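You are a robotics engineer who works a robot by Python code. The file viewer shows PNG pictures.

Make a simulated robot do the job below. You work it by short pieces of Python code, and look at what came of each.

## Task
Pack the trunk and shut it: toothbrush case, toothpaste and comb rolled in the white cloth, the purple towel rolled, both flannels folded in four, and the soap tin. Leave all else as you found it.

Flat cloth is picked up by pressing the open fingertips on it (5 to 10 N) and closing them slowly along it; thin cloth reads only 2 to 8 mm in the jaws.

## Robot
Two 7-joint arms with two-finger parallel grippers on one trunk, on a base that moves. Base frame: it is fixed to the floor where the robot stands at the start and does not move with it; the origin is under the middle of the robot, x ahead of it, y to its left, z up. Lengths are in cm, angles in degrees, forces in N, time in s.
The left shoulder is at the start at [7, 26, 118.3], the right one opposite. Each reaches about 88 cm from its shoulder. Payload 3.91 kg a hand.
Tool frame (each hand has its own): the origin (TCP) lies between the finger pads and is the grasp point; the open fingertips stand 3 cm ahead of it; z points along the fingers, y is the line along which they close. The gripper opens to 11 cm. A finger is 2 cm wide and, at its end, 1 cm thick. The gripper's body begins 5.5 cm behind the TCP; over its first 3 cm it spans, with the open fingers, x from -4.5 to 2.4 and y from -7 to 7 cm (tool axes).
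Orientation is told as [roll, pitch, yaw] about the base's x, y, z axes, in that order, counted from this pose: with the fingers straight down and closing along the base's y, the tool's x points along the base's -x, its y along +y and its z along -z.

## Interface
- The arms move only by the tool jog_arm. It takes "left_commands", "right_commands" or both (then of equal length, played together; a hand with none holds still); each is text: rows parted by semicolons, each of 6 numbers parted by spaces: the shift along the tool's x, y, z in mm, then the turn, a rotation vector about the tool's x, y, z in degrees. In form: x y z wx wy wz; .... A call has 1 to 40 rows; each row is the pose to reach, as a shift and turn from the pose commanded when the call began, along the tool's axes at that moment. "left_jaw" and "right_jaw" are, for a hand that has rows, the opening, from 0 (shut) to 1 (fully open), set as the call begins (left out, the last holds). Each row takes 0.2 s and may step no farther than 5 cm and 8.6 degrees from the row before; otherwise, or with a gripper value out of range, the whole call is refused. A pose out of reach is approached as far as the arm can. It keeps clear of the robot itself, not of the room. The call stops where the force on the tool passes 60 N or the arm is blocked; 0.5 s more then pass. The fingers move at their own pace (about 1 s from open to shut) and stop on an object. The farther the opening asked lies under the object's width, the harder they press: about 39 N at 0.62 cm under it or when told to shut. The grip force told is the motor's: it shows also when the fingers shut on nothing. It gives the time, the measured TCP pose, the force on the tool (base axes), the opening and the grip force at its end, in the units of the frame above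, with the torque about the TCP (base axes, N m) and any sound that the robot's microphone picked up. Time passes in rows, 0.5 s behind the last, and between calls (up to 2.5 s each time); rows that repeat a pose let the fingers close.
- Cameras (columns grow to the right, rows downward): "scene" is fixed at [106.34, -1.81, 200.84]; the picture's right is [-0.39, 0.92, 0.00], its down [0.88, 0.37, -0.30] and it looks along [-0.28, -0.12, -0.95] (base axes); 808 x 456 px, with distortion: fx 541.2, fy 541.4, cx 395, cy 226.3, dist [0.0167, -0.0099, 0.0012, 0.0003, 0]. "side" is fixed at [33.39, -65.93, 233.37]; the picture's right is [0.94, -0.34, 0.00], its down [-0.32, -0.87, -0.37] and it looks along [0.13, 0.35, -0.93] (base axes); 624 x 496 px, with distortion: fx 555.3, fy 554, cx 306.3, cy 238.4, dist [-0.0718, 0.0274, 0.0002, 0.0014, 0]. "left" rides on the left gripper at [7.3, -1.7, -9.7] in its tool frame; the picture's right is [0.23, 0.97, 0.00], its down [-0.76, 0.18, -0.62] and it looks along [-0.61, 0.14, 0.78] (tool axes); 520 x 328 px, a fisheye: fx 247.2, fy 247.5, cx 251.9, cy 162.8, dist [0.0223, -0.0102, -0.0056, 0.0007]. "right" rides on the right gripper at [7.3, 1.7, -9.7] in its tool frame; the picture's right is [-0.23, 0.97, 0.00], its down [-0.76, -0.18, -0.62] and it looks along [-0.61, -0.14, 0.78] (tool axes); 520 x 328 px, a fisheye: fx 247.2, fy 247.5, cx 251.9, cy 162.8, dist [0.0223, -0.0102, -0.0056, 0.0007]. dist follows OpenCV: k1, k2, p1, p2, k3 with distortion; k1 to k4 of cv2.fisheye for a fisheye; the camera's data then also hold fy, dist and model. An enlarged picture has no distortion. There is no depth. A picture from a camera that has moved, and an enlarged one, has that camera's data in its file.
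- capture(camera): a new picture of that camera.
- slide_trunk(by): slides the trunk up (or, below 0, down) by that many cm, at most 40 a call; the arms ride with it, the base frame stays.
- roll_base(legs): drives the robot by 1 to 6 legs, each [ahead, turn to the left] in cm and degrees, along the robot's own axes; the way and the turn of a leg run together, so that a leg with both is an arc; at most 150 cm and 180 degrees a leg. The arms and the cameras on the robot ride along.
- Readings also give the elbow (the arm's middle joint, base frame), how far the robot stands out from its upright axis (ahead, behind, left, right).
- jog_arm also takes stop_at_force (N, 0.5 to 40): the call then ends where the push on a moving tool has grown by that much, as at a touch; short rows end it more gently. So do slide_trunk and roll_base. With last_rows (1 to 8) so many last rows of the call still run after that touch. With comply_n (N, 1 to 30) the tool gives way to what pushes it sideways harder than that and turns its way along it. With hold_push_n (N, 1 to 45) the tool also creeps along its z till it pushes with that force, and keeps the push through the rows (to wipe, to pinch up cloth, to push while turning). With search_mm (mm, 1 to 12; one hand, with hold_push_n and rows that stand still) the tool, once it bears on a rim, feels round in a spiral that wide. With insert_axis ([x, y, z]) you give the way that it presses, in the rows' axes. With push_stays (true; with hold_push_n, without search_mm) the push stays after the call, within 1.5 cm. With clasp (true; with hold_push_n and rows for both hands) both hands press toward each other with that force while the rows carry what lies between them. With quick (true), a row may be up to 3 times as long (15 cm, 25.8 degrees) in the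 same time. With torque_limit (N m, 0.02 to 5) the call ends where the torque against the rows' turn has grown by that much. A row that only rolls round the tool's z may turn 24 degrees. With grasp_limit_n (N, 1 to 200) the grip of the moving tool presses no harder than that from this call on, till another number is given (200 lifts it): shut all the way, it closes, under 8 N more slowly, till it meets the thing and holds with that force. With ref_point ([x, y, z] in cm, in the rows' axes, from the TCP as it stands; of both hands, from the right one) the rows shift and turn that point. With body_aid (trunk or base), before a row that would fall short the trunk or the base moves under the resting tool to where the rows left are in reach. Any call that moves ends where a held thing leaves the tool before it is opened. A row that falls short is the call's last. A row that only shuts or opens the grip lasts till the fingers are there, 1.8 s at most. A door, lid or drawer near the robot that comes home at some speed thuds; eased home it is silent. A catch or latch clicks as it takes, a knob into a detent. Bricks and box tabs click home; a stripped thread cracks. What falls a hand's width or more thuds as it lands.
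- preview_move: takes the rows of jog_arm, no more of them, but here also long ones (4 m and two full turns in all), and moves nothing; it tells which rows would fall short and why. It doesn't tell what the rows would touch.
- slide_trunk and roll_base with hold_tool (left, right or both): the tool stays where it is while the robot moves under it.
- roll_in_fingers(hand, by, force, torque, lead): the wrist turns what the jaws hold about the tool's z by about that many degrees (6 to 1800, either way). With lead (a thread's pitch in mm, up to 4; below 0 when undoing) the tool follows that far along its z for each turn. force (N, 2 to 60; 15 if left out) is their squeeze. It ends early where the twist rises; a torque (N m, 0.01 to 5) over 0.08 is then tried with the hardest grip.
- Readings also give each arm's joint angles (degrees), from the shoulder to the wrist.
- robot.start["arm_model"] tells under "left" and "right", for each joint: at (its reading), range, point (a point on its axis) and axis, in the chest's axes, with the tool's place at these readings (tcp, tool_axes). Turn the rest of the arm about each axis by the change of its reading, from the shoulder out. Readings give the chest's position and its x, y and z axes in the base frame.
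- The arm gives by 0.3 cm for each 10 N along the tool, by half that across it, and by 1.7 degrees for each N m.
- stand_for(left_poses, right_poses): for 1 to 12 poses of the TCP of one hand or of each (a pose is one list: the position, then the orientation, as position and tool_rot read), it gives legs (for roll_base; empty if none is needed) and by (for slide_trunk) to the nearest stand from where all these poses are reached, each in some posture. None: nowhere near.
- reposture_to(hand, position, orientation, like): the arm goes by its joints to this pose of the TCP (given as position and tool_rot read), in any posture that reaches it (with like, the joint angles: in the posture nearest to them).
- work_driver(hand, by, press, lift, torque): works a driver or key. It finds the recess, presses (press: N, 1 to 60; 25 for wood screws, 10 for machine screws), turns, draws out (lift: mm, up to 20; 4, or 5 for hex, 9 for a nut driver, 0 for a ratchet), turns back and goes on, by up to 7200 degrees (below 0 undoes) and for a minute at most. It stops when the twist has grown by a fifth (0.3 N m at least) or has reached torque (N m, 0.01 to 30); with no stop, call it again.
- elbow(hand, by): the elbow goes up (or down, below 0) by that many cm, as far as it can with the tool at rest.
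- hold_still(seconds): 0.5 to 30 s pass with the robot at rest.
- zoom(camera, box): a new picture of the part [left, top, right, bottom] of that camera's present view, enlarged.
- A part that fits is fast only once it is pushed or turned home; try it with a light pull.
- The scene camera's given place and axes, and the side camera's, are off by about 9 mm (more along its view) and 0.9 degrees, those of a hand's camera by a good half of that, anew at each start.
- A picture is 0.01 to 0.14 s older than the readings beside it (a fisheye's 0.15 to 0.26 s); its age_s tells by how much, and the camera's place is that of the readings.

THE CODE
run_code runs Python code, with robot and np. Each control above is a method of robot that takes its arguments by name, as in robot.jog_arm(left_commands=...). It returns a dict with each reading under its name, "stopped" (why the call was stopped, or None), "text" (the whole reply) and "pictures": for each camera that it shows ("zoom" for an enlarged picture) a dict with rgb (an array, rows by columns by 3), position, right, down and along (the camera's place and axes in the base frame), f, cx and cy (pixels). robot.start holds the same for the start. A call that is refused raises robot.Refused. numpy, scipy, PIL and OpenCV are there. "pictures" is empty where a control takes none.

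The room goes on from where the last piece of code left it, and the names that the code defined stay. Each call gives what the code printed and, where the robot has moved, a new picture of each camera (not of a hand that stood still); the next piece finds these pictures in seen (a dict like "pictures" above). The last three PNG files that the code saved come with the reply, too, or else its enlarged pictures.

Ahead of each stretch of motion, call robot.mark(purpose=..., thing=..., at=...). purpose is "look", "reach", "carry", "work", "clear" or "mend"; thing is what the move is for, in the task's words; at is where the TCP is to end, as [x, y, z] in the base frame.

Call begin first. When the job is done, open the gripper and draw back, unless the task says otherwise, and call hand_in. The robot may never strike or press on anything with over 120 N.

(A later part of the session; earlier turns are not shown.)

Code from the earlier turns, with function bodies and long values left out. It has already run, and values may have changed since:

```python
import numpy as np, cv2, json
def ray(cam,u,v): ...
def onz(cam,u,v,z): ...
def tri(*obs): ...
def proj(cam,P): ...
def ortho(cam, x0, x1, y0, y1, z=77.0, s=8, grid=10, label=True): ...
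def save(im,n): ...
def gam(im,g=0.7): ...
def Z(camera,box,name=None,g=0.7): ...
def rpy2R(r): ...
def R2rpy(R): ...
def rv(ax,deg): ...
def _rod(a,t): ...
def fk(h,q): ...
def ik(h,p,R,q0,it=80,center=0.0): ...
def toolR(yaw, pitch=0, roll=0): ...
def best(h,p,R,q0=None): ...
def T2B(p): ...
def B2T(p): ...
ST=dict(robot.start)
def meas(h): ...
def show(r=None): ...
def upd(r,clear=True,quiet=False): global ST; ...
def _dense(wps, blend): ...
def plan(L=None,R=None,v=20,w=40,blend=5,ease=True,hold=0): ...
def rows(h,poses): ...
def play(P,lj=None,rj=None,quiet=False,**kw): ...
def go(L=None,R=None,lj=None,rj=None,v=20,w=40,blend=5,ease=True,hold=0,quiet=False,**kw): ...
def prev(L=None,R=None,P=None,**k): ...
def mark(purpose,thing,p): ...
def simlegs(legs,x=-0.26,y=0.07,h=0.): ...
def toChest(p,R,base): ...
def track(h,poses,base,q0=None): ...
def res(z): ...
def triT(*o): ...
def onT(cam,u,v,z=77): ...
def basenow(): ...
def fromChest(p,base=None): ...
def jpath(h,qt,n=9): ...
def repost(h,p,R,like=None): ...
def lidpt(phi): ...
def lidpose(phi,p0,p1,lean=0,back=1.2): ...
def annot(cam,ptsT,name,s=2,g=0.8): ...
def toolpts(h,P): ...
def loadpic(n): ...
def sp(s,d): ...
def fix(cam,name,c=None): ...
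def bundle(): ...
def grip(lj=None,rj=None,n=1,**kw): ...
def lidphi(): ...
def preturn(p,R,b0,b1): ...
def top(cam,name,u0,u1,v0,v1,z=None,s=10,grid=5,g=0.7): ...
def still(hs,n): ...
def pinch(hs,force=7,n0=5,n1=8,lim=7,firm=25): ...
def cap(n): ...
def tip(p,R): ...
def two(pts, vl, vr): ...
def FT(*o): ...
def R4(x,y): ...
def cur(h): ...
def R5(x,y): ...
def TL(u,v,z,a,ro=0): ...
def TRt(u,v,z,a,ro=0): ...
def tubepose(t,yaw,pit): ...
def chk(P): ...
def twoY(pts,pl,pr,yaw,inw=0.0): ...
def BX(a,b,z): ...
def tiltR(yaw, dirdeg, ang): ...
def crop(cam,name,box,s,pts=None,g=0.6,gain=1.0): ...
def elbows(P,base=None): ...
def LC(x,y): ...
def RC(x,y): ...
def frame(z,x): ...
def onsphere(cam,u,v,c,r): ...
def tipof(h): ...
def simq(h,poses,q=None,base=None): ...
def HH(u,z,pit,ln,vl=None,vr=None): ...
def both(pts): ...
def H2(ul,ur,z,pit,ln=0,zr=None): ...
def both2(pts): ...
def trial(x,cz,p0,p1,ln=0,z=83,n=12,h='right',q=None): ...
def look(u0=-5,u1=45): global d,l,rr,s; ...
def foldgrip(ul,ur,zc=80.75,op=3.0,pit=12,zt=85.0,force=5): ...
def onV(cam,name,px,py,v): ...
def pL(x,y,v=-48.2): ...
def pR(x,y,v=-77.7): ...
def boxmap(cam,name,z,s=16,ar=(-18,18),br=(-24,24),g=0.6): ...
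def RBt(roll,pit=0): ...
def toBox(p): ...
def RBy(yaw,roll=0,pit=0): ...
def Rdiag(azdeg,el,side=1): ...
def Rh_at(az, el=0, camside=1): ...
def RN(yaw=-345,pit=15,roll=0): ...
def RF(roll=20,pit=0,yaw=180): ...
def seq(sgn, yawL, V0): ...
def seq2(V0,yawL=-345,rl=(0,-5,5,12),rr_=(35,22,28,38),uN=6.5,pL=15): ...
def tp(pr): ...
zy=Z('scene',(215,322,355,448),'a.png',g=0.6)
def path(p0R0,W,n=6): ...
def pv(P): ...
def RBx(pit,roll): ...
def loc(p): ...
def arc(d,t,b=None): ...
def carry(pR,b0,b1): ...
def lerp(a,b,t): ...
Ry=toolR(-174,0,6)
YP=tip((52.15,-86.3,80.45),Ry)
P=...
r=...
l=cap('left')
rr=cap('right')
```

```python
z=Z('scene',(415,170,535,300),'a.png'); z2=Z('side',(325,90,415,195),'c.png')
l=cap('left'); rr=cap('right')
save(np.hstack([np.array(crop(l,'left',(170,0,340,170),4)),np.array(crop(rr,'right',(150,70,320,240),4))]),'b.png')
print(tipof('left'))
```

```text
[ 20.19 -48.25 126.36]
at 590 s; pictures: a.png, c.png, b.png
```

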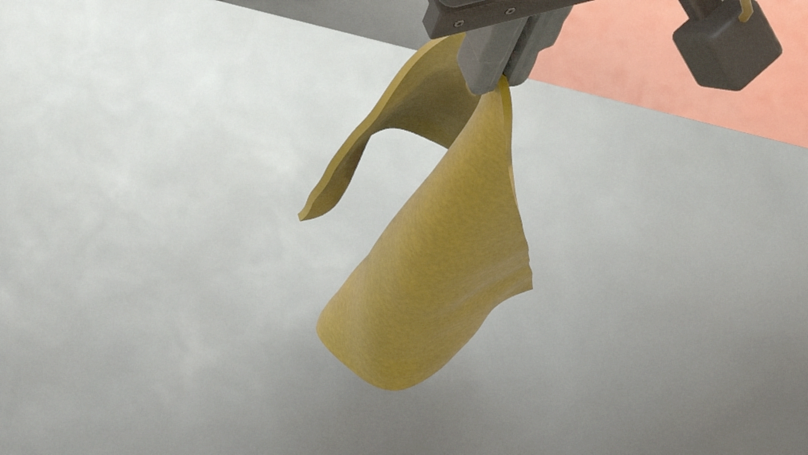

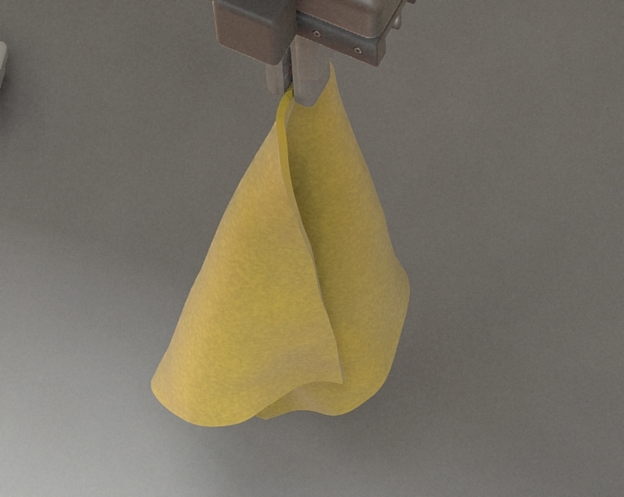

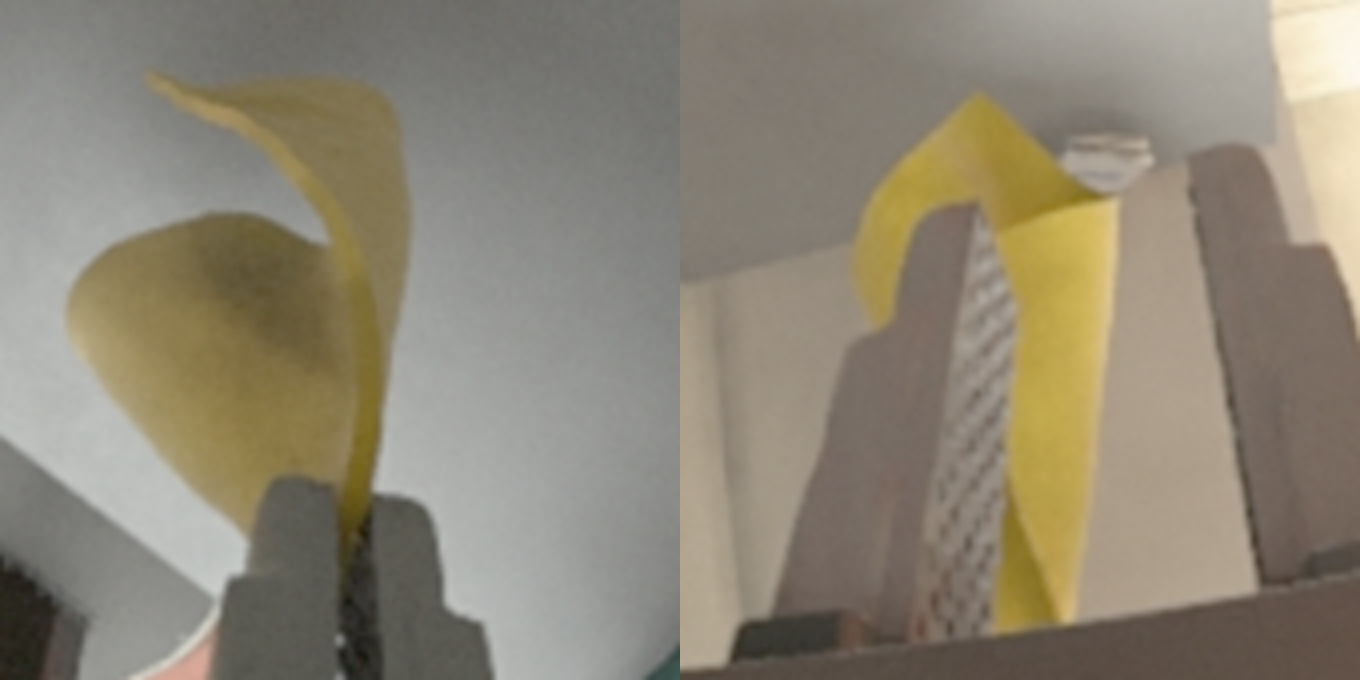

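```python
print('A (-x edge corner)',FT((z,'scene',301,218),(z2,'side',342,382)))
print('B (+x edge corner)',FT((z,'scene',532,289),(l,'left',170+148/4,75/4)))
# points along the held edge to A and along A's bottom edge
def epi(p1,cam2,name2,zs):
    out=[]
    for zz in zs:
        p=onT(fix(z,'scene'),*p1,zz); out.append((zz,p.round(1),np.round(proj(fix(cam2,name2),T2B(p)[None])[0]).astype(int)))
    return out
for p1 in((318,190),(340,155),(370,118),(400,75),(430,45)):
    print('edge',p1,epi(p1,z2,'side',(106,108,110,112,114,116,118,120,122))[::1])
for p1 in((325,212),(350,180),(372,135)):
    print('bottom',p1,epi(p1,z2,'side',(99,101,103,105)))
```

```text
A (-x edge corner) (array([ 21.63, -54.24, 105.  ]), [0.26, 0.26])
B (+x edge corner) (array([ 22.53, -41.06, 106.53]), [0.55, 0.55])
edge (318, 190) [(106, array([ 20.1, -53.6, 106. ]), array([310, 372])), (108, array([ 20.7, -53.6, 108. ]), array([325, 350])), (110, array([ 21.4, -53.6, 110. ]), array([341, 328])), (112, array([ 22.1, -53.7, 112. ]), array([356, 305])), (114, array([ 22.8, -53.7, 114. ]), array([373, 281])), (116, array([ 23.5, -53.8, 116. ]), array([389, 257])), (118, array([ 24.2, -53.8, 118. ]), array([406, 232])), (120, array([ 24.8, -53.9, 120. ]), array([424, 206])), (122, array([ 25.5, -53.9, 122. ]), array([442, 180]))]
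edge (340, 155) [(106, array([ 17.8, -52.9, 106. ]), array([270, 379])), (108, array([ 18.6, -53. , 108. ]), array([285, 357])), (110, array([ 19.3, -53. , 110. ]), array([301, 335])), (112, array([ 20. , -53.1, 112. ]), array([317, 311])), (114, array([ 20.8, -53.1, 114. ]), array([334, 287])), (116, array([ 21.5, -53.2, 116. ]), array([351, 263])), (118, array([ 22.2, -53.2, 118. ]), array([368, 238])), (120, array([ 22.9, -53.3, 120. ]), array([386, 212])), (122, array([ 23.7, -53.4, 122. ]), array([405, 186]))]
edge (370, 118) [(106, array([ 15.4, -51.9, 106. ]), array([222, 383])), (108, array([ 16.1, -52. , 108. ]), array([238, 360])), (110, array([ 16.9, -52. , 110. ]), array([254, 338])), (112, array([ 17.7, -52.1, 112. ]), array([271, 314])), (114, array([ 18.5, -52.2, 114. ]), array([288, 290])), (116, array([ 19.3, -52.3, 116. ]), array([305, 266])), (118, array([ 20. , -52.3, 118. ]), array([323, 241])), (120, array([ 20.8, -52.4, 120. ]), array([342, 215])), (122, array([ 21.6, -52.5, 122. ]), array([361, 189]))]
edge (400, 75) [(106, array([ 12.5, -50.9, 106. ]), array([169, 389])), (108, array([ 13.3, -51. , 108. ]), array([185, 367])), (110, array([ 14.2, -51.1, 110. ]), array([202, 344])), (112, array([ 15. , -51.2, 112. ]), array([219, 321])), (114, array([ 15.9, -51.3, 114. ]), array([237, 297])), (116, array([ 16.7, -51.4, 116. ]), array([255, 272])), (118, array([ 17.5, -51.5, 118. ]), array([273, 247])), (120, array([ 18.4, -51.6, 120. ]), array([292, 221])), (122, array([ 19.2, -51.7, 122. ]), array([312, 195]))]
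edge (430, 45) [(106, array([ 10.3, -49.8, 106. ]), array([125, 389])), (108, array([ 11.2, -49.9, 108. ]), array([142, 366])), (110, array([ 12.1, -50. , 110. ]), array([159, 343])), (112, array([ 13. , -50.1, 112. ]), array([177, 320])), (114, array([ 13.9, -50.3, 114. ]), array([195, 296])), (116, array([ 14.8, -50.4, 116. ]), array([213, 272])), (118, array([ 15.7, -50.5, 118. ]), array([232, 246])), (120, array([ 16.5, -50.6, 120. ]), array([252, 220])), (122, array([ 17.4, -50.7, 122. ]), array([272, 194]))]
bottom (325, 212) [(99, array([ 18.8, -52.7,  99. ]), array([272, 428])), (101, array([ 19.5, -52.8, 101. ]), array([285, 408])), (103, array([ 20.1, -52.8, 103. ]), array([299, 387])), (105, array([ 20.8, -52.9, 105. ]), array([314, 366]))]
bottom (350, 180) [(99, array([ 16.6, -51.8,  99. ]), array([231, 431])), (101, array([ 17.3, -51.9, 101. ]), array([245, 411])), (103, array([ 18., -52., 103.]), array([259, 391])), (105, array([ 18.7, -52. , 105. ]), array([274, 370]))]
bottom (372, 135) [(99, array([ 13.6, -51.3,  99. ]), array([181, 445])), (101, array([ 14.4, -51.3, 101. ]), array([196, 424])), (103, array([ 15.1, -51.4, 103. ]), array([211, 404])), (105, array([ 15.9, -51.5, 105. ]), array([226, 382]))]
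at 590 s; pictures: none, as the robot has not moved
```

```python
cl=cur('left'); GL=tip((21,-49,126.4),toolR(-197,7,0))
WL=[lerp(cl,GL,0.6),GL]
az=100; dh=np.array([np.cos(np.radians(az)),np.sin(np.radians(az)),0])
Ap=np.array([17.3,-53.9,106])
WR=[tip((15,-75,110),rv([0,0,1],5)@toolR(90,0,68)),tip(Ap-9*dh,Rh_at(az,3,-1))]
P=plan(L=WL,R=WR,v=16,w=35,blend=5,hold=0); elbows(P)
mark('reach','yellow flannel',tuple(Ap))
if chk(P): r=play(P,None,3.5)
```

```text
left elbow v range -29.0 -27.0 end [  2. -29. 159.] [ 140.   20. -120.  106.  -66.   35.  -24.]
right elbow v range -123.0 -109.0 end [   9. -109.  120.] [  71.   32. -107.   93.    9.   37.   66.]
t 594.0 stopped None | base [-29.53 -65.66] 7.7 chest z 131.78
  l [ 20.53 -48.81 129.41] z [ 0.12  0.   -0.99] x [ 0.95 -0.29  0.12] F [ 1.2  -0.06 -0.3 ] w 0.36 g 16.8 q [ 140   20 -120  107  -66   35  -24] el [  2. -29. 159.]
  r [ 19.31 -65.62 106.2 ] z [-0.18  0.98 -0.05] x [ 0.01 -0.05 -1.  ] F [ 0.43 -0.56 -0.2 ] w 3.48 g 0.1 q [  71   32 -106   94    8   37   66] el [   9. -109.  120.]
  >> left joints allow a turn about the tool's z of: [150.0, -200.0] | right joints allow a turn about the tool's z of: [130.0, -250.0]
at 594 s; pictures: scene, right, left, side
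```

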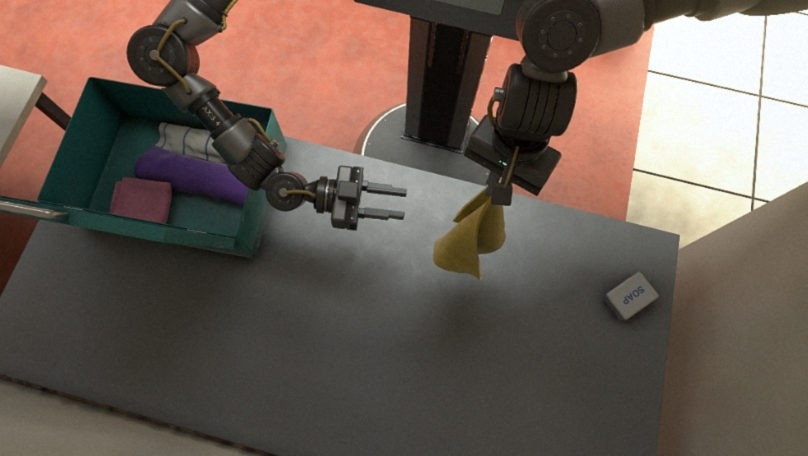

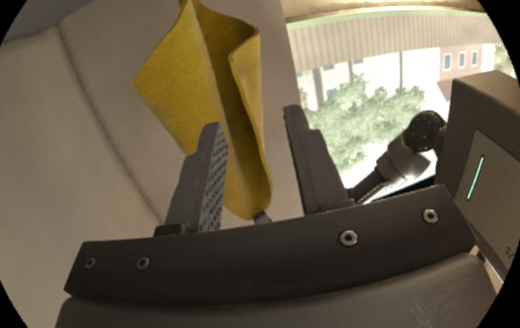

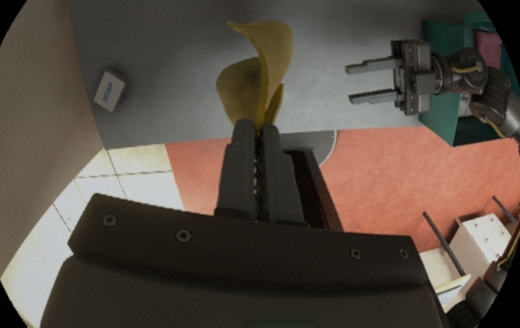

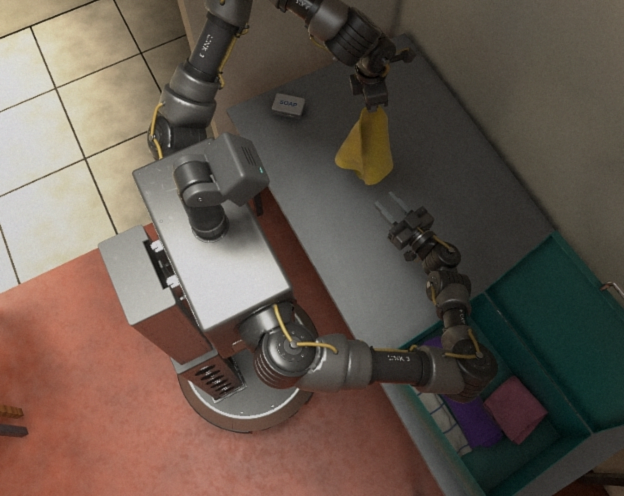

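```python
z=Z('scene',(400,160,520,290),'a.png'); z2=Z('side',(320,95,410,200),'c.png')
l=cap('left'); rr=cap('right')
save(np.array(crop(rr,'right',(160,0,360,200),4)),'b.png')
```

```text
at 596 s; pictures: a.png, c.png, b.png
```

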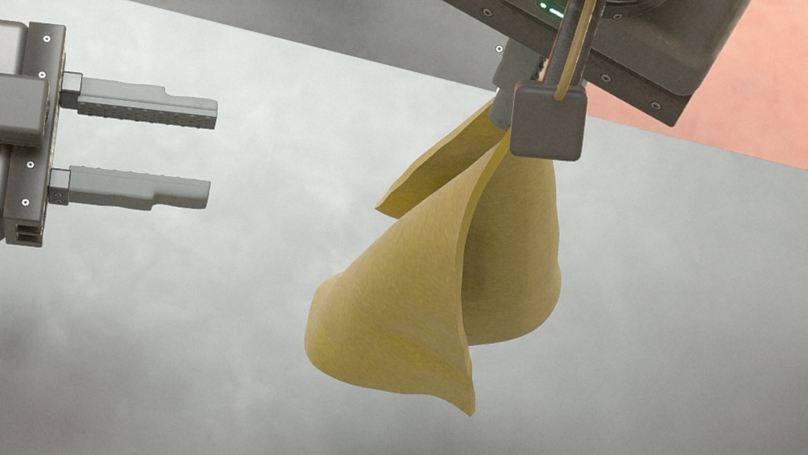

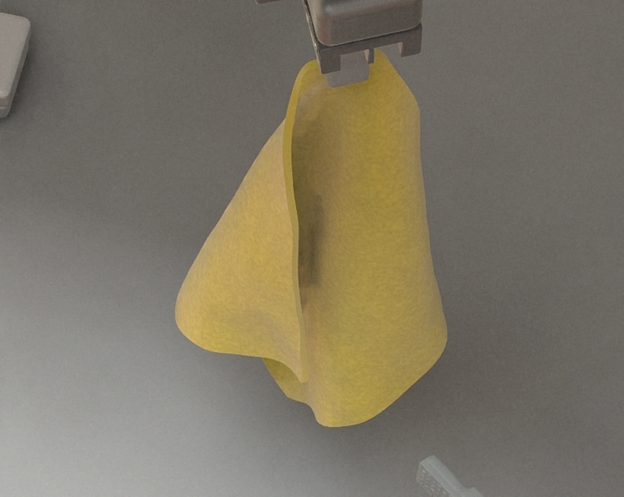

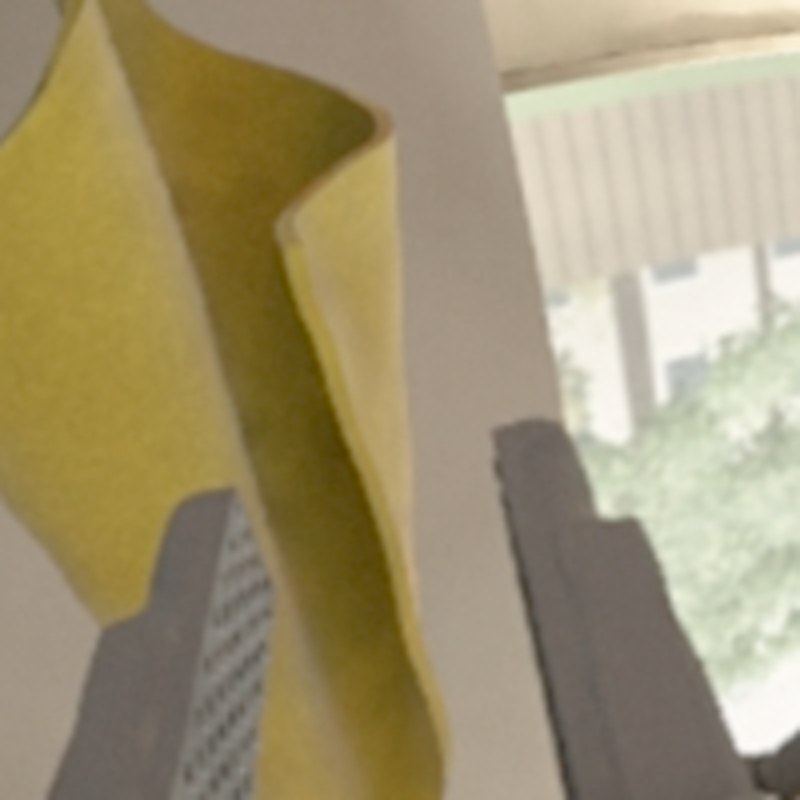

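```python
print('A',FT((z,'scene',376,209),(z2,'side',303,381),(rr,'right',160+288/4,240/4)),FT((z,'scene',376,209),(rr,'right',160+288/4,240/4)),FT((z2,'side',303,381),(rr,'right',160+288/4,240/4)))
print('tips',FT((z,'scene',217,121),(z2,'side',425,460)),tipof('right'))
print('bend',FT((z2,'side',178,322),(rr,'right',160+385/4,122/4)))
print('b1',FT((z2,'side',275,360),(rr,'right',160+300/4,198/4)))
print('lobe',FT((z,'scene',306,350),(z2,'side',440,360)))
```

```text
A (array([ 18.43, -53.46, 103.52]), [0.17, 0.03, 0.18]) (array([ 18.43, -53.43, 103.54]), [0.17, 0.17]) (array([ 18.52, -53.46, 103.45]), [0.08, 0.08])
tips (array([ 18.92, -63.14, 110.99]), [0.67, 0.67]) [ 18.78 -62.67 106.04]
bend (array([ 14.55, -46.15, 102.05]), [0.18, 0.18])
b1 (array([ 17.92, -51.32, 102.92]), [0.05, 0.05])
lobe (array([ 26.61, -55.15, 102.03]), [0.1, 0.1])
at 596 s; pictures: none, as the robot has not moved
```

```python
Rg=Rh_at(101,3,-1); T=np.array([18.05,-51.25,104.45]); dh=Rg[:,2]
mark('reach','yellow flannel',tuple(tip(T,Rg)[0]))
P=plan(R=[tip(T-5.5*dh,Rg),tip(T,Rg)],v=10,w=30,blend=2)
if chk(P):
    r=play(P,None,2.6,quiet=True)
    rr=cap('right'); save(np.array(crop(rr,'right',(160,0,360,200),4)),'c.png')
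    mark('work','yellow flannel',tuple(tip(T,Rg)[0]))
    r=grip(None,0,n=3,grasp_limit_n=20)
z=Z('scene',(400,160,520,290),'a.png'); rr=cap('right'); save(np.array(crop(rr,'right',(160,0,360,200),4)),'b.png')
print(np.linalg.norm(tipof('left')-tipof('right')))
```

```text
t 600.5 stopped None | base [-29.53 -65.66] 7.7 chest z 131.77
  l [ 20.55 -48.84 129.4 ] z [ 0.12  0.   -0.99] x [ 0.95 -0.29  0.12] F [ 1.59 -0.21 -0.4 ] w 0.36 g 17.5 q [ 140   20 -120  106  -66   35  -24] el [  2. -29. 159.]
  r [ 18.66 -54.22 104.63] z [-0.19  0.98 -0.05] x [ 0.01 -0.05 -1.  ] F [ 0.38 -0.96 -0.2 ] w 0.3 g 20.5 q [  68   17 -105   85    8   30   66] el [  12. -100.  117.]
  >> right joints allow a turn about the tool's z of: [150.0, -260.0]
22.258145755497782
at 601 s; pictures: scene, right, side, c.png, a.png, b.png
```

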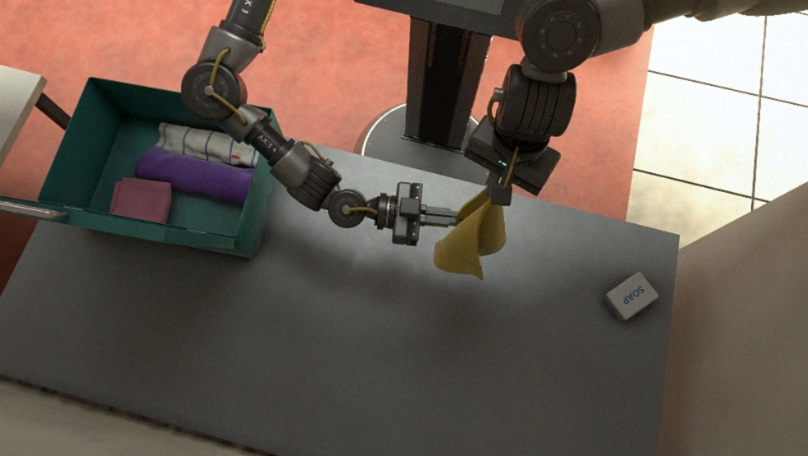

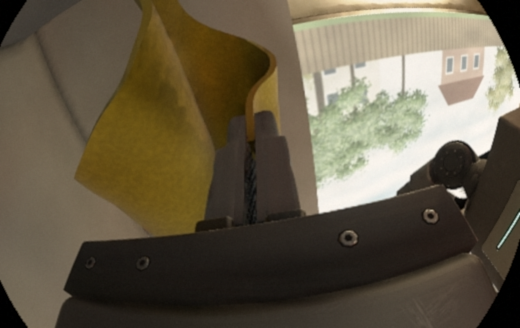

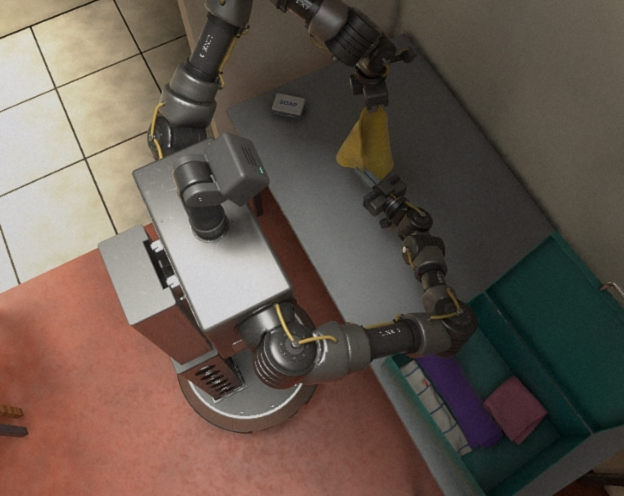

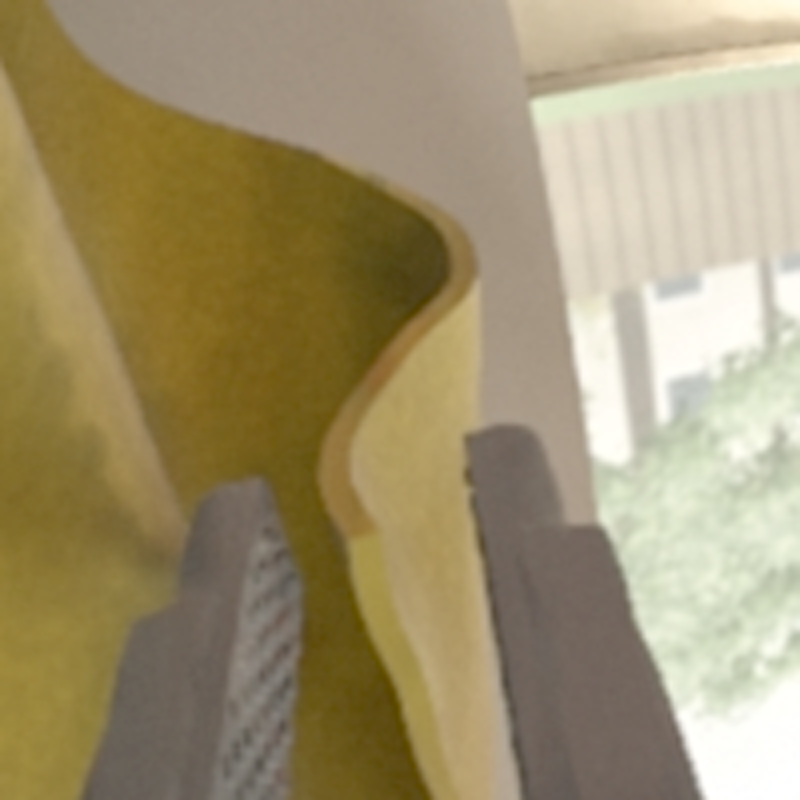

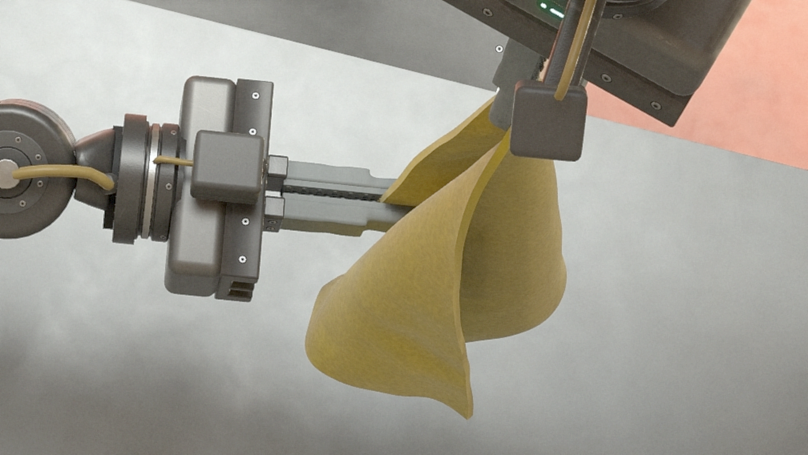

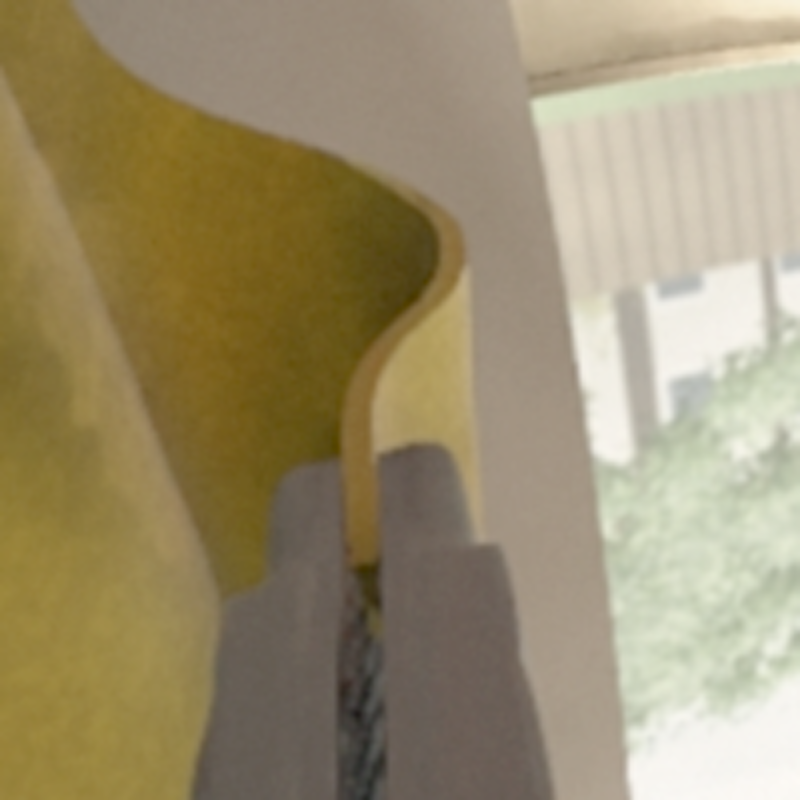

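```python
U0=11.5; VLy=-55.6; VRy=-78.2
def HL(u,z,pit,roll=-32,v=None): return tip((u,VLy if v is None else v,z),toolR(-90,pit,roll))
def HR(u,z,pit,roll=4,v=None): return tip((u,VRy if v is None else v,z),toolR(90,pit,roll))
SL=[tip((19,-49.5,122),toolR(-160,7,-5)),tip((15.5,-52,114.5),toolR(-120,8,-18)),HL(U0,107,5)]
SR=[tip((17,-59.5,103.8),rv([0,0,1],8)@toolR(90,0,62)),tip((14.5,-71,104.5),rv([0,0,1],3)@toolR(90,3,32)),HR(U0,107,5)]
DL=[HL(U0+2,103,0),HL(U0+9.5,96,-6),HL(U0+15,90,0)]; DR=[HR(U0+2,103,0),HR(U0+9.5,96,-6),HR(U0+15,90,0)]
FL=[HL(U0+8.5,89,15),HL(U0+3.5,85.5,26),HL(U0+1.5,82.3,30)]; FR=[HR(U0+8.5,89,15),HR(U0+3.5,85.5,26),HR(U0+1.5,82.1,30)]
P=plan(L=SL+DL+FL,R=SR+DR+FR,v=16,w=39,blend=2); print(chk(P),simq('left',P['left']),simq('right',P['right']))
P=plan(L=SL,R=SR,v=14,w=36,blend=4)
for a,b in zip(P['left'],P['right']): print(tp(a).round(1),tp(b).round(1),np.linalg.norm(tp(a)-tp(b)).round(1))
elbows(P)
```

```text
True (array([  58.,   38., -121.,  117.,   12.,  -47.,   32.]), 11, np.float64(0.01), array([  3., -19., 114.])) (array([  82.,    2., -142.,  117.,  -52.,  -58.,  114.]), 5, np.float64(0.02), array([ 15., -91., 124.]))
[ 20.8 -48.9 126.1] [ 18.  -51.9 104.4] 22.0
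[ 20.5 -49.  125.4] [ 17.9 -53.1 104.3] 21.7
[ 20.1 -49.1 124.6] [ 17.6 -54.6 104.2] 21.3
[ 19.8 -49.2 123.8] [ 17.4 -56.1 104.1] 21.0
[ 19.4 -49.4 122.9] [ 17.2 -57.7 104. ] 20.8
[ 18.9 -49.6 121.9] [ 16.9 -59.4 103.9] 20.6
[ 18.4 -49.9 120.9] [ 16.6 -61.1 103.9] 20.4
[ 17.9 -50.3 119.7] [ 16.3 -62.9 104. ] 20.3
[ 17.3 -50.7 118.5] [ 15.9 -64.7 104.1] 20.2
[ 16.8 -51.1 117.3] [ 15.4 -66.6 104.2] 20.4
[ 16.2 -51.5 116.1] [ 15.  -68.4 104.3] 20.6
[ 15.5 -52.  114.7] [ 14.6 -70.2 104.6] 20.9
[ 14.8 -52.6 113.3] [ 14.  -71.9 104.9] 21.1
[ 14.1 -53.3 111.9] [ 13.5 -73.5 105.3] 21.2
[ 13.2 -54.  110.3] [ 12.9 -74.9 105.8] 21.4
[ 12.4 -54.7 108.8] [ 12.2 -76.4 106.3] 21.8
[ 11.8 -55.3 107.6] [ 11.7 -77.6 106.8] 22.3
[ 11.5 -55.6 107. ] [ 11.5 -78.2 107. ] 22.6
left elbow v range -29.0 -18.0 end [  7. -18. 139.] [ 105.   40. -112.  134.  -42.   -6.   92.]
right elbow v range -108.0 -100.0 end [  10. -100.  150.] [ 121.   16. -122.  132.  -52.    2.  110.]
at 602 s; pictures: scene, side
```

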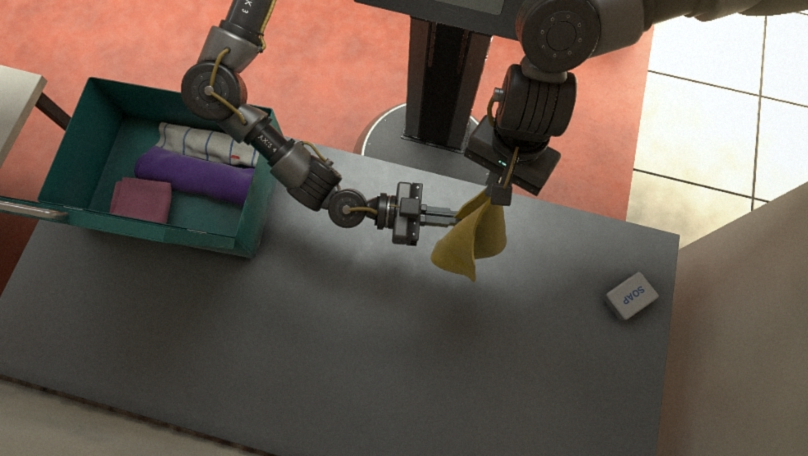

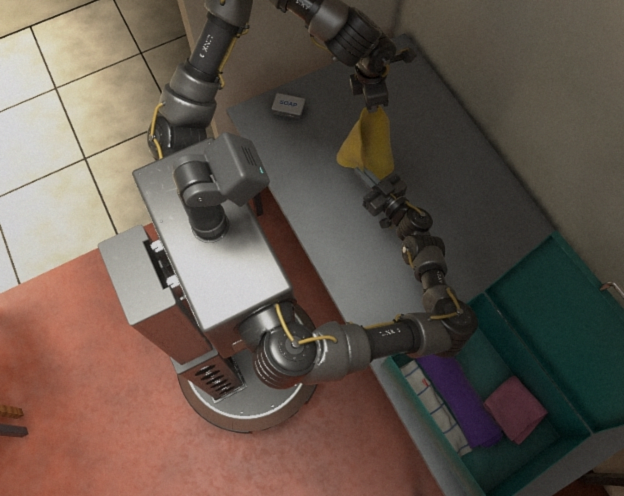

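```python
VRy=-78.0
SR[-1]=HR(U0,107,5)
P=plan(L=SL,R=SR,v=14,w=36,blend=4)
mark('work','yellow flannel',(U0,-67,110))
if chk(P): r=play(P)
```

```text
t 606.1 stopped None | base [-29.53 -65.66] 7.7 chest z 131.76
  l [ 11.17 -53.98 109.51] z [ 0.09 -0.53 -0.84] x [ 0.    0.85 -0.53] F [ 0.97 -0.33 -0.2 ] w 0.36 g 17.3 q [ 105   40 -112  135  -42   -6   92] el [  7. -17. 139.]
  r [ 11.34 -78.25 110.06] z [ 0.09  0.07 -0.99] x [ 0.   -1.   -0.07] F [ 0.32 -0.65 -0.7 ] w 0.3 g 20.7 q [ 122   16 -122  132  -52    2  110] el [  10. -100.  150.]
  >> left joints allow a turn about the tool's z of: [260.0, -80.0] | right joints allow a turn about the tool's z of: [60.0, -280.0]
at 606 s; pictures: scene, right, left, side
```

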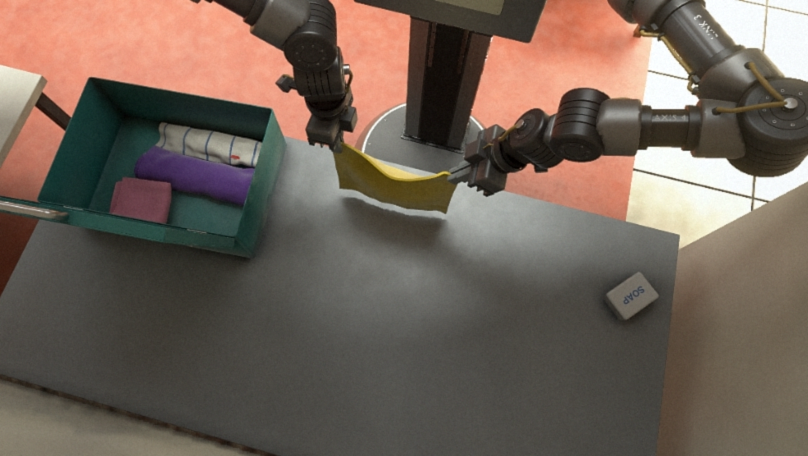

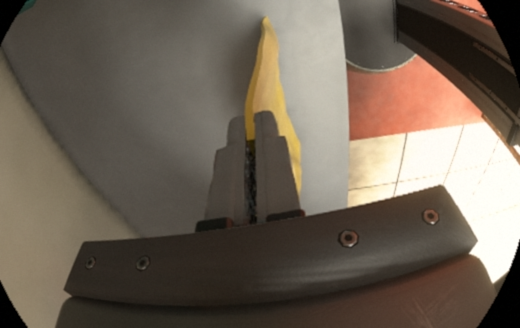

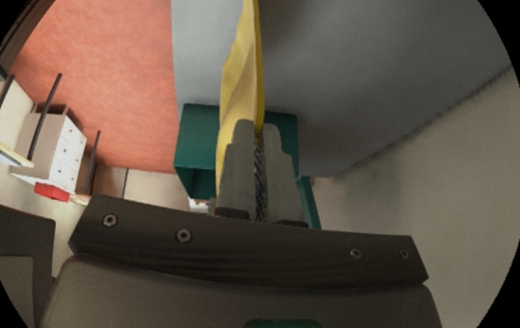

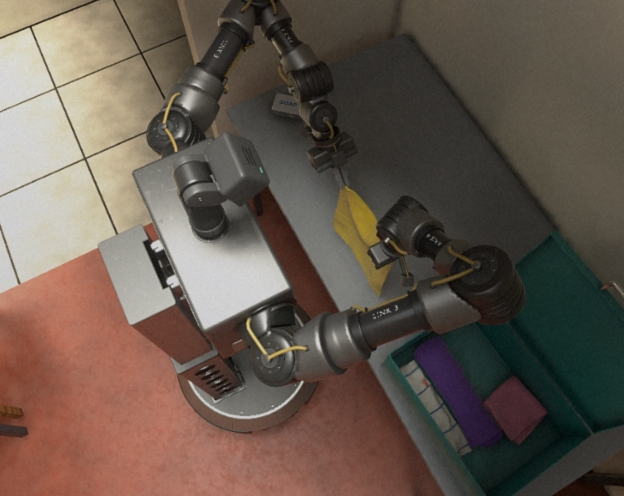

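```python
z=Z('scene',(320,110,500,250),'a.png'); z2=Z('side',(300,170,440,320),'c.png')
l=cap('left'); rr=cap('right')
save(np.hstack([gam(l['rgb'],0.7),gam(rr['rgb'],0.7)]),'b.png')
```

```text
at 608 s; pictures: a.png, c.png, b.png
```

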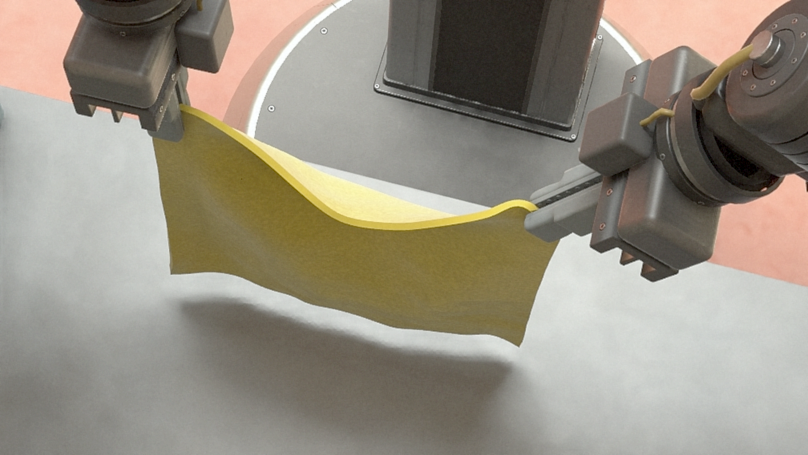

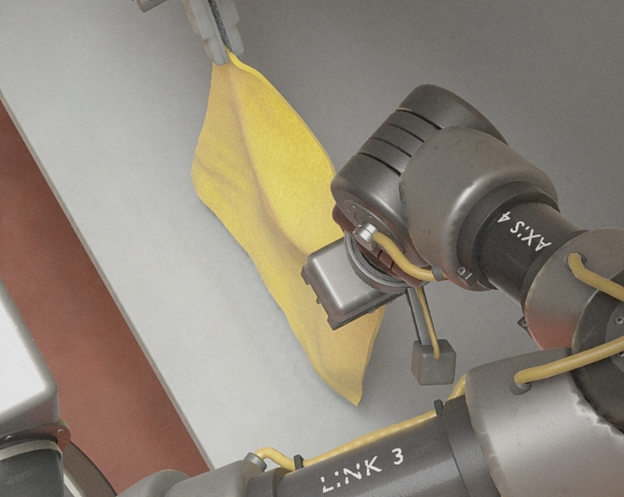

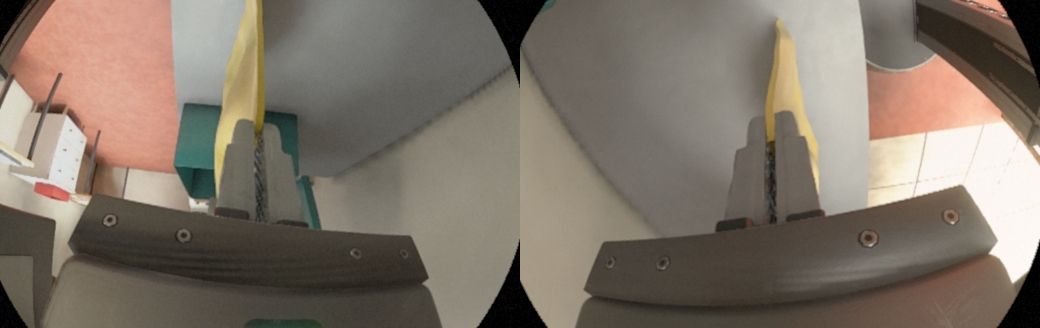

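```python
print('right bottom',FT((z,'scene',171,273),(z2,'side',358,404)),'left bottom',FT((z,'scene',520,347),(z2,'side',193,188)))
VLy=-55.3; VRy=-78.2
DL=[HL(U0+2,103,0),HL(U0+9.5,96,-6),HL(U0+15,90,0)]; DR=[HR(U0+2,103,0),HR(U0+9.5,96,-6),HR(U0+15,90,0)]
P=plan(L=DL,R=DR,v=12,w=36,blend=3,hold=1)
mark('work','yellow flannel',(U0+15,-67,93))
if chk(P): r=play(P)
l=cap('left'); rr=cap('right')
z=Z('scene',(300,160,480,310),'a.png'); z2=Z('side',(310,160,450,310),'c.png')
a=top(z,'scene',6,32,-84,-50,80.3,s=13); b=top(z2,'side',6,32,-84,-50,80.3,s=13); c=top(rr,'right',6,32,-84,-50,80.3,s=13)
save(np.hstack([a,b,c]),'b.png')
```

```text
right bottom (array([ 12.49, -80.07,  83.43]), [0.04, 0.04]) left bottom (array([ 10.  , -54.77,  80.59]), [0.21, 0.21])
t 611.4 stopped None | base [-29.53 -65.66] 7.7 chest z 131.84
  l [ 26.5  -53.7   92.54] z [ 0.   -0.53 -0.85] x [-0.    0.85 -0.53] F [ 0.84 -0.51  0.3 ] w 0.36 g 16.7 q [  85   27 -118   85  -32   14   62] el [ 12. -25. 127.]
  r [ 26.45 -78.37  92.91] z [-0.01  0.07 -1.  ] x [ 0.01 -1.   -0.07] F [ 0.01 -0.71 -0.4 ] w 0.3 g 20.6 q [  94   11 -128   83  -50   10   74] el [ 15. -96. 133.]
  >> left joints allow a turn about the tool's z of: [250.0, -130.0] | right joints allow a turn about the tool's z of: [110.0, -250.0]
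at 612 s; pictures: scene, right, left, side, a.png, c.png, b.png
```

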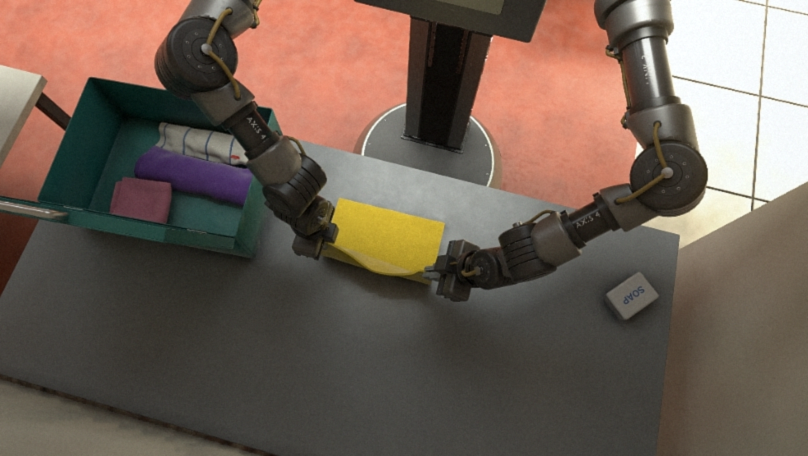

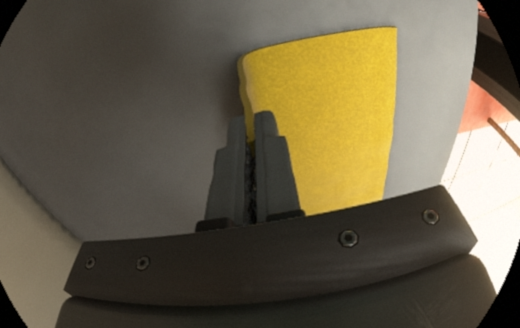

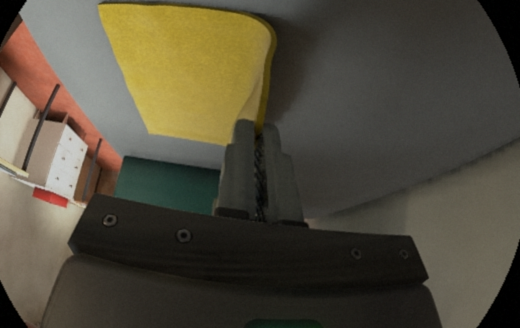

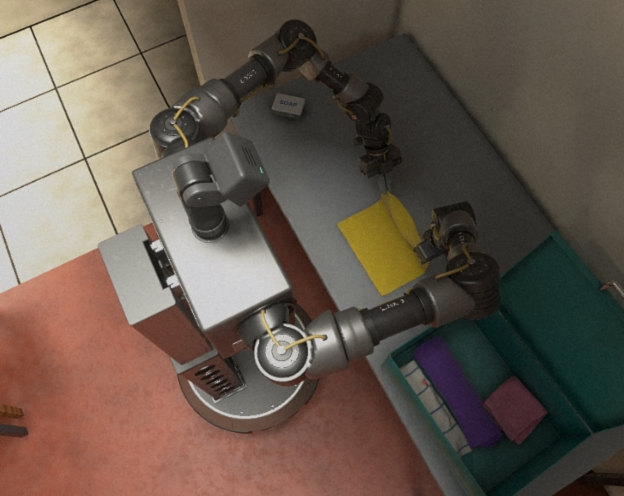

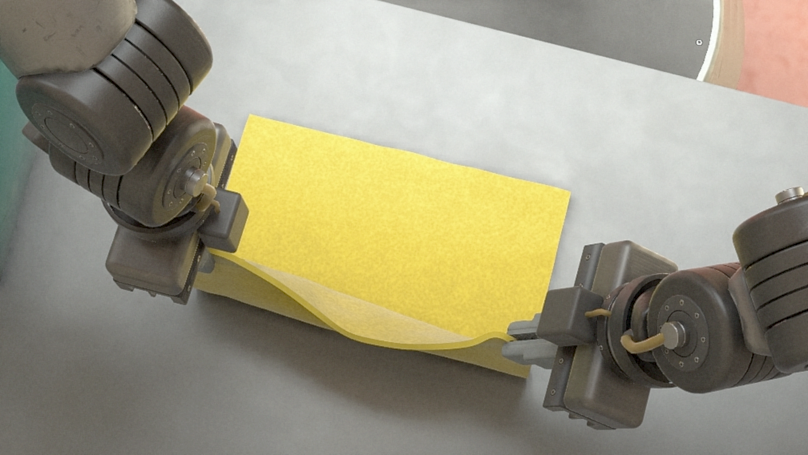

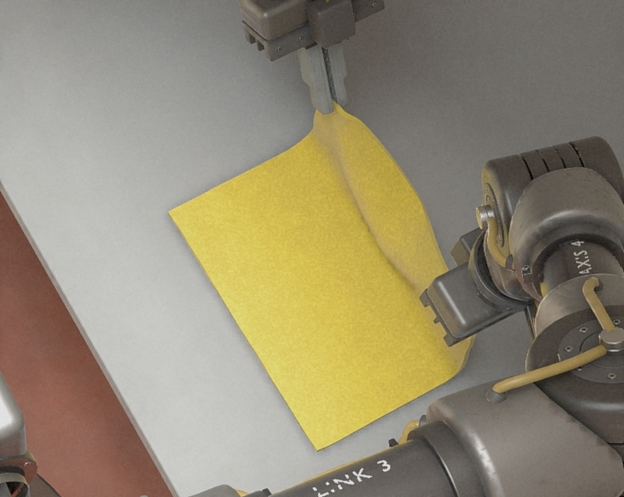

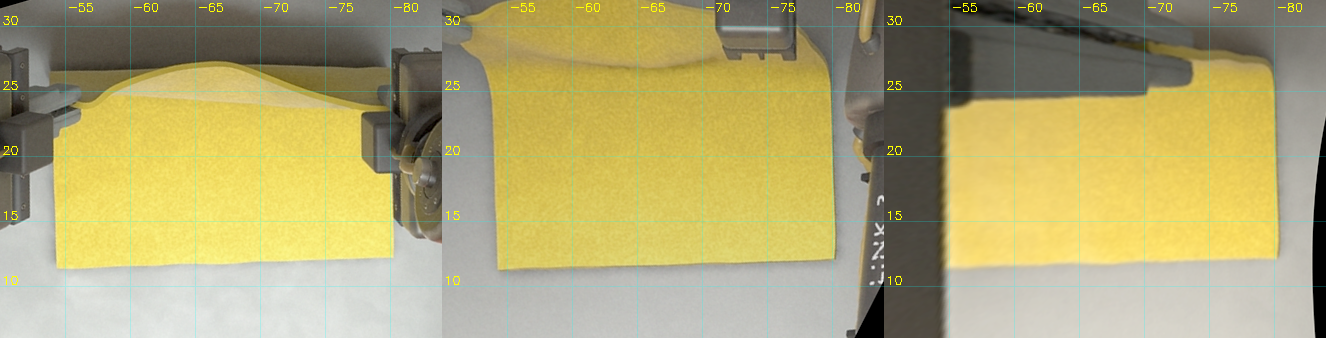

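```python
FL=[HL(20,89,15,v=-55.4),HL(15.2,85.5,28,v=-55.6),HL(12.9,82.3,34,-28,v=-55.7)]; FR=[HR(20.8,89,15,v=-78.7),HR(16.2,85.5,28,v=-79.0),HR(13.9,82.1,34,v=-79.1)]
P=plan(L=FL,R=FR,v=12,w=36,blend=3,hold=1)
mark('work','yellow flannel',(13.4,-67,85))
if chk(P): r=play(P)
l=cap('left'); rr=cap('right')
z=Z('scene',(300,160,480,310),'a.png'); z2=Z('side',(310,160,450,310),'c.png')
a=top(z,'scene',6,32,-84,-50,80.6,s=13); b=top(z2,'side',6,32,-84,-50,80.6,s=13); c=top(rr,'right',6,32,-84,-50,80.6,s=13)
save(np.hstack([a,b,c]),'b.png')
```

```text
t 614.1 stopped None | base [-29.53 -65.66] 7.7 chest z 131.79
  l [ 11.22 -54.43  84.52] z [ 0.56 -0.4  -0.73] x [ 0.    0.88 -0.47] F [ 0.73 -0.6   0.1 ] w 0.34 g 16.6 q [  56   36 -122  118   20  -55   23] el [  3. -20. 112.]
  r [ 12.16 -79.22  84.52] z [ 0.56  0.06 -0.83] x [-0.   -1.   -0.07] F [ 0.28 -0.14 -0.8 ] w 0.29 g 20.1 q [  71   15 -125  116  -63  -68  102] el [ 12. -99. 118.]
  >> left joints allow a turn about the tool's z of: [210.0, -210.0] | right joints allow a turn about the tool's z of: [300.0, -290.0]
at 614 s; pictures: scene, right, left, side, a.png, c.png, b.png
```

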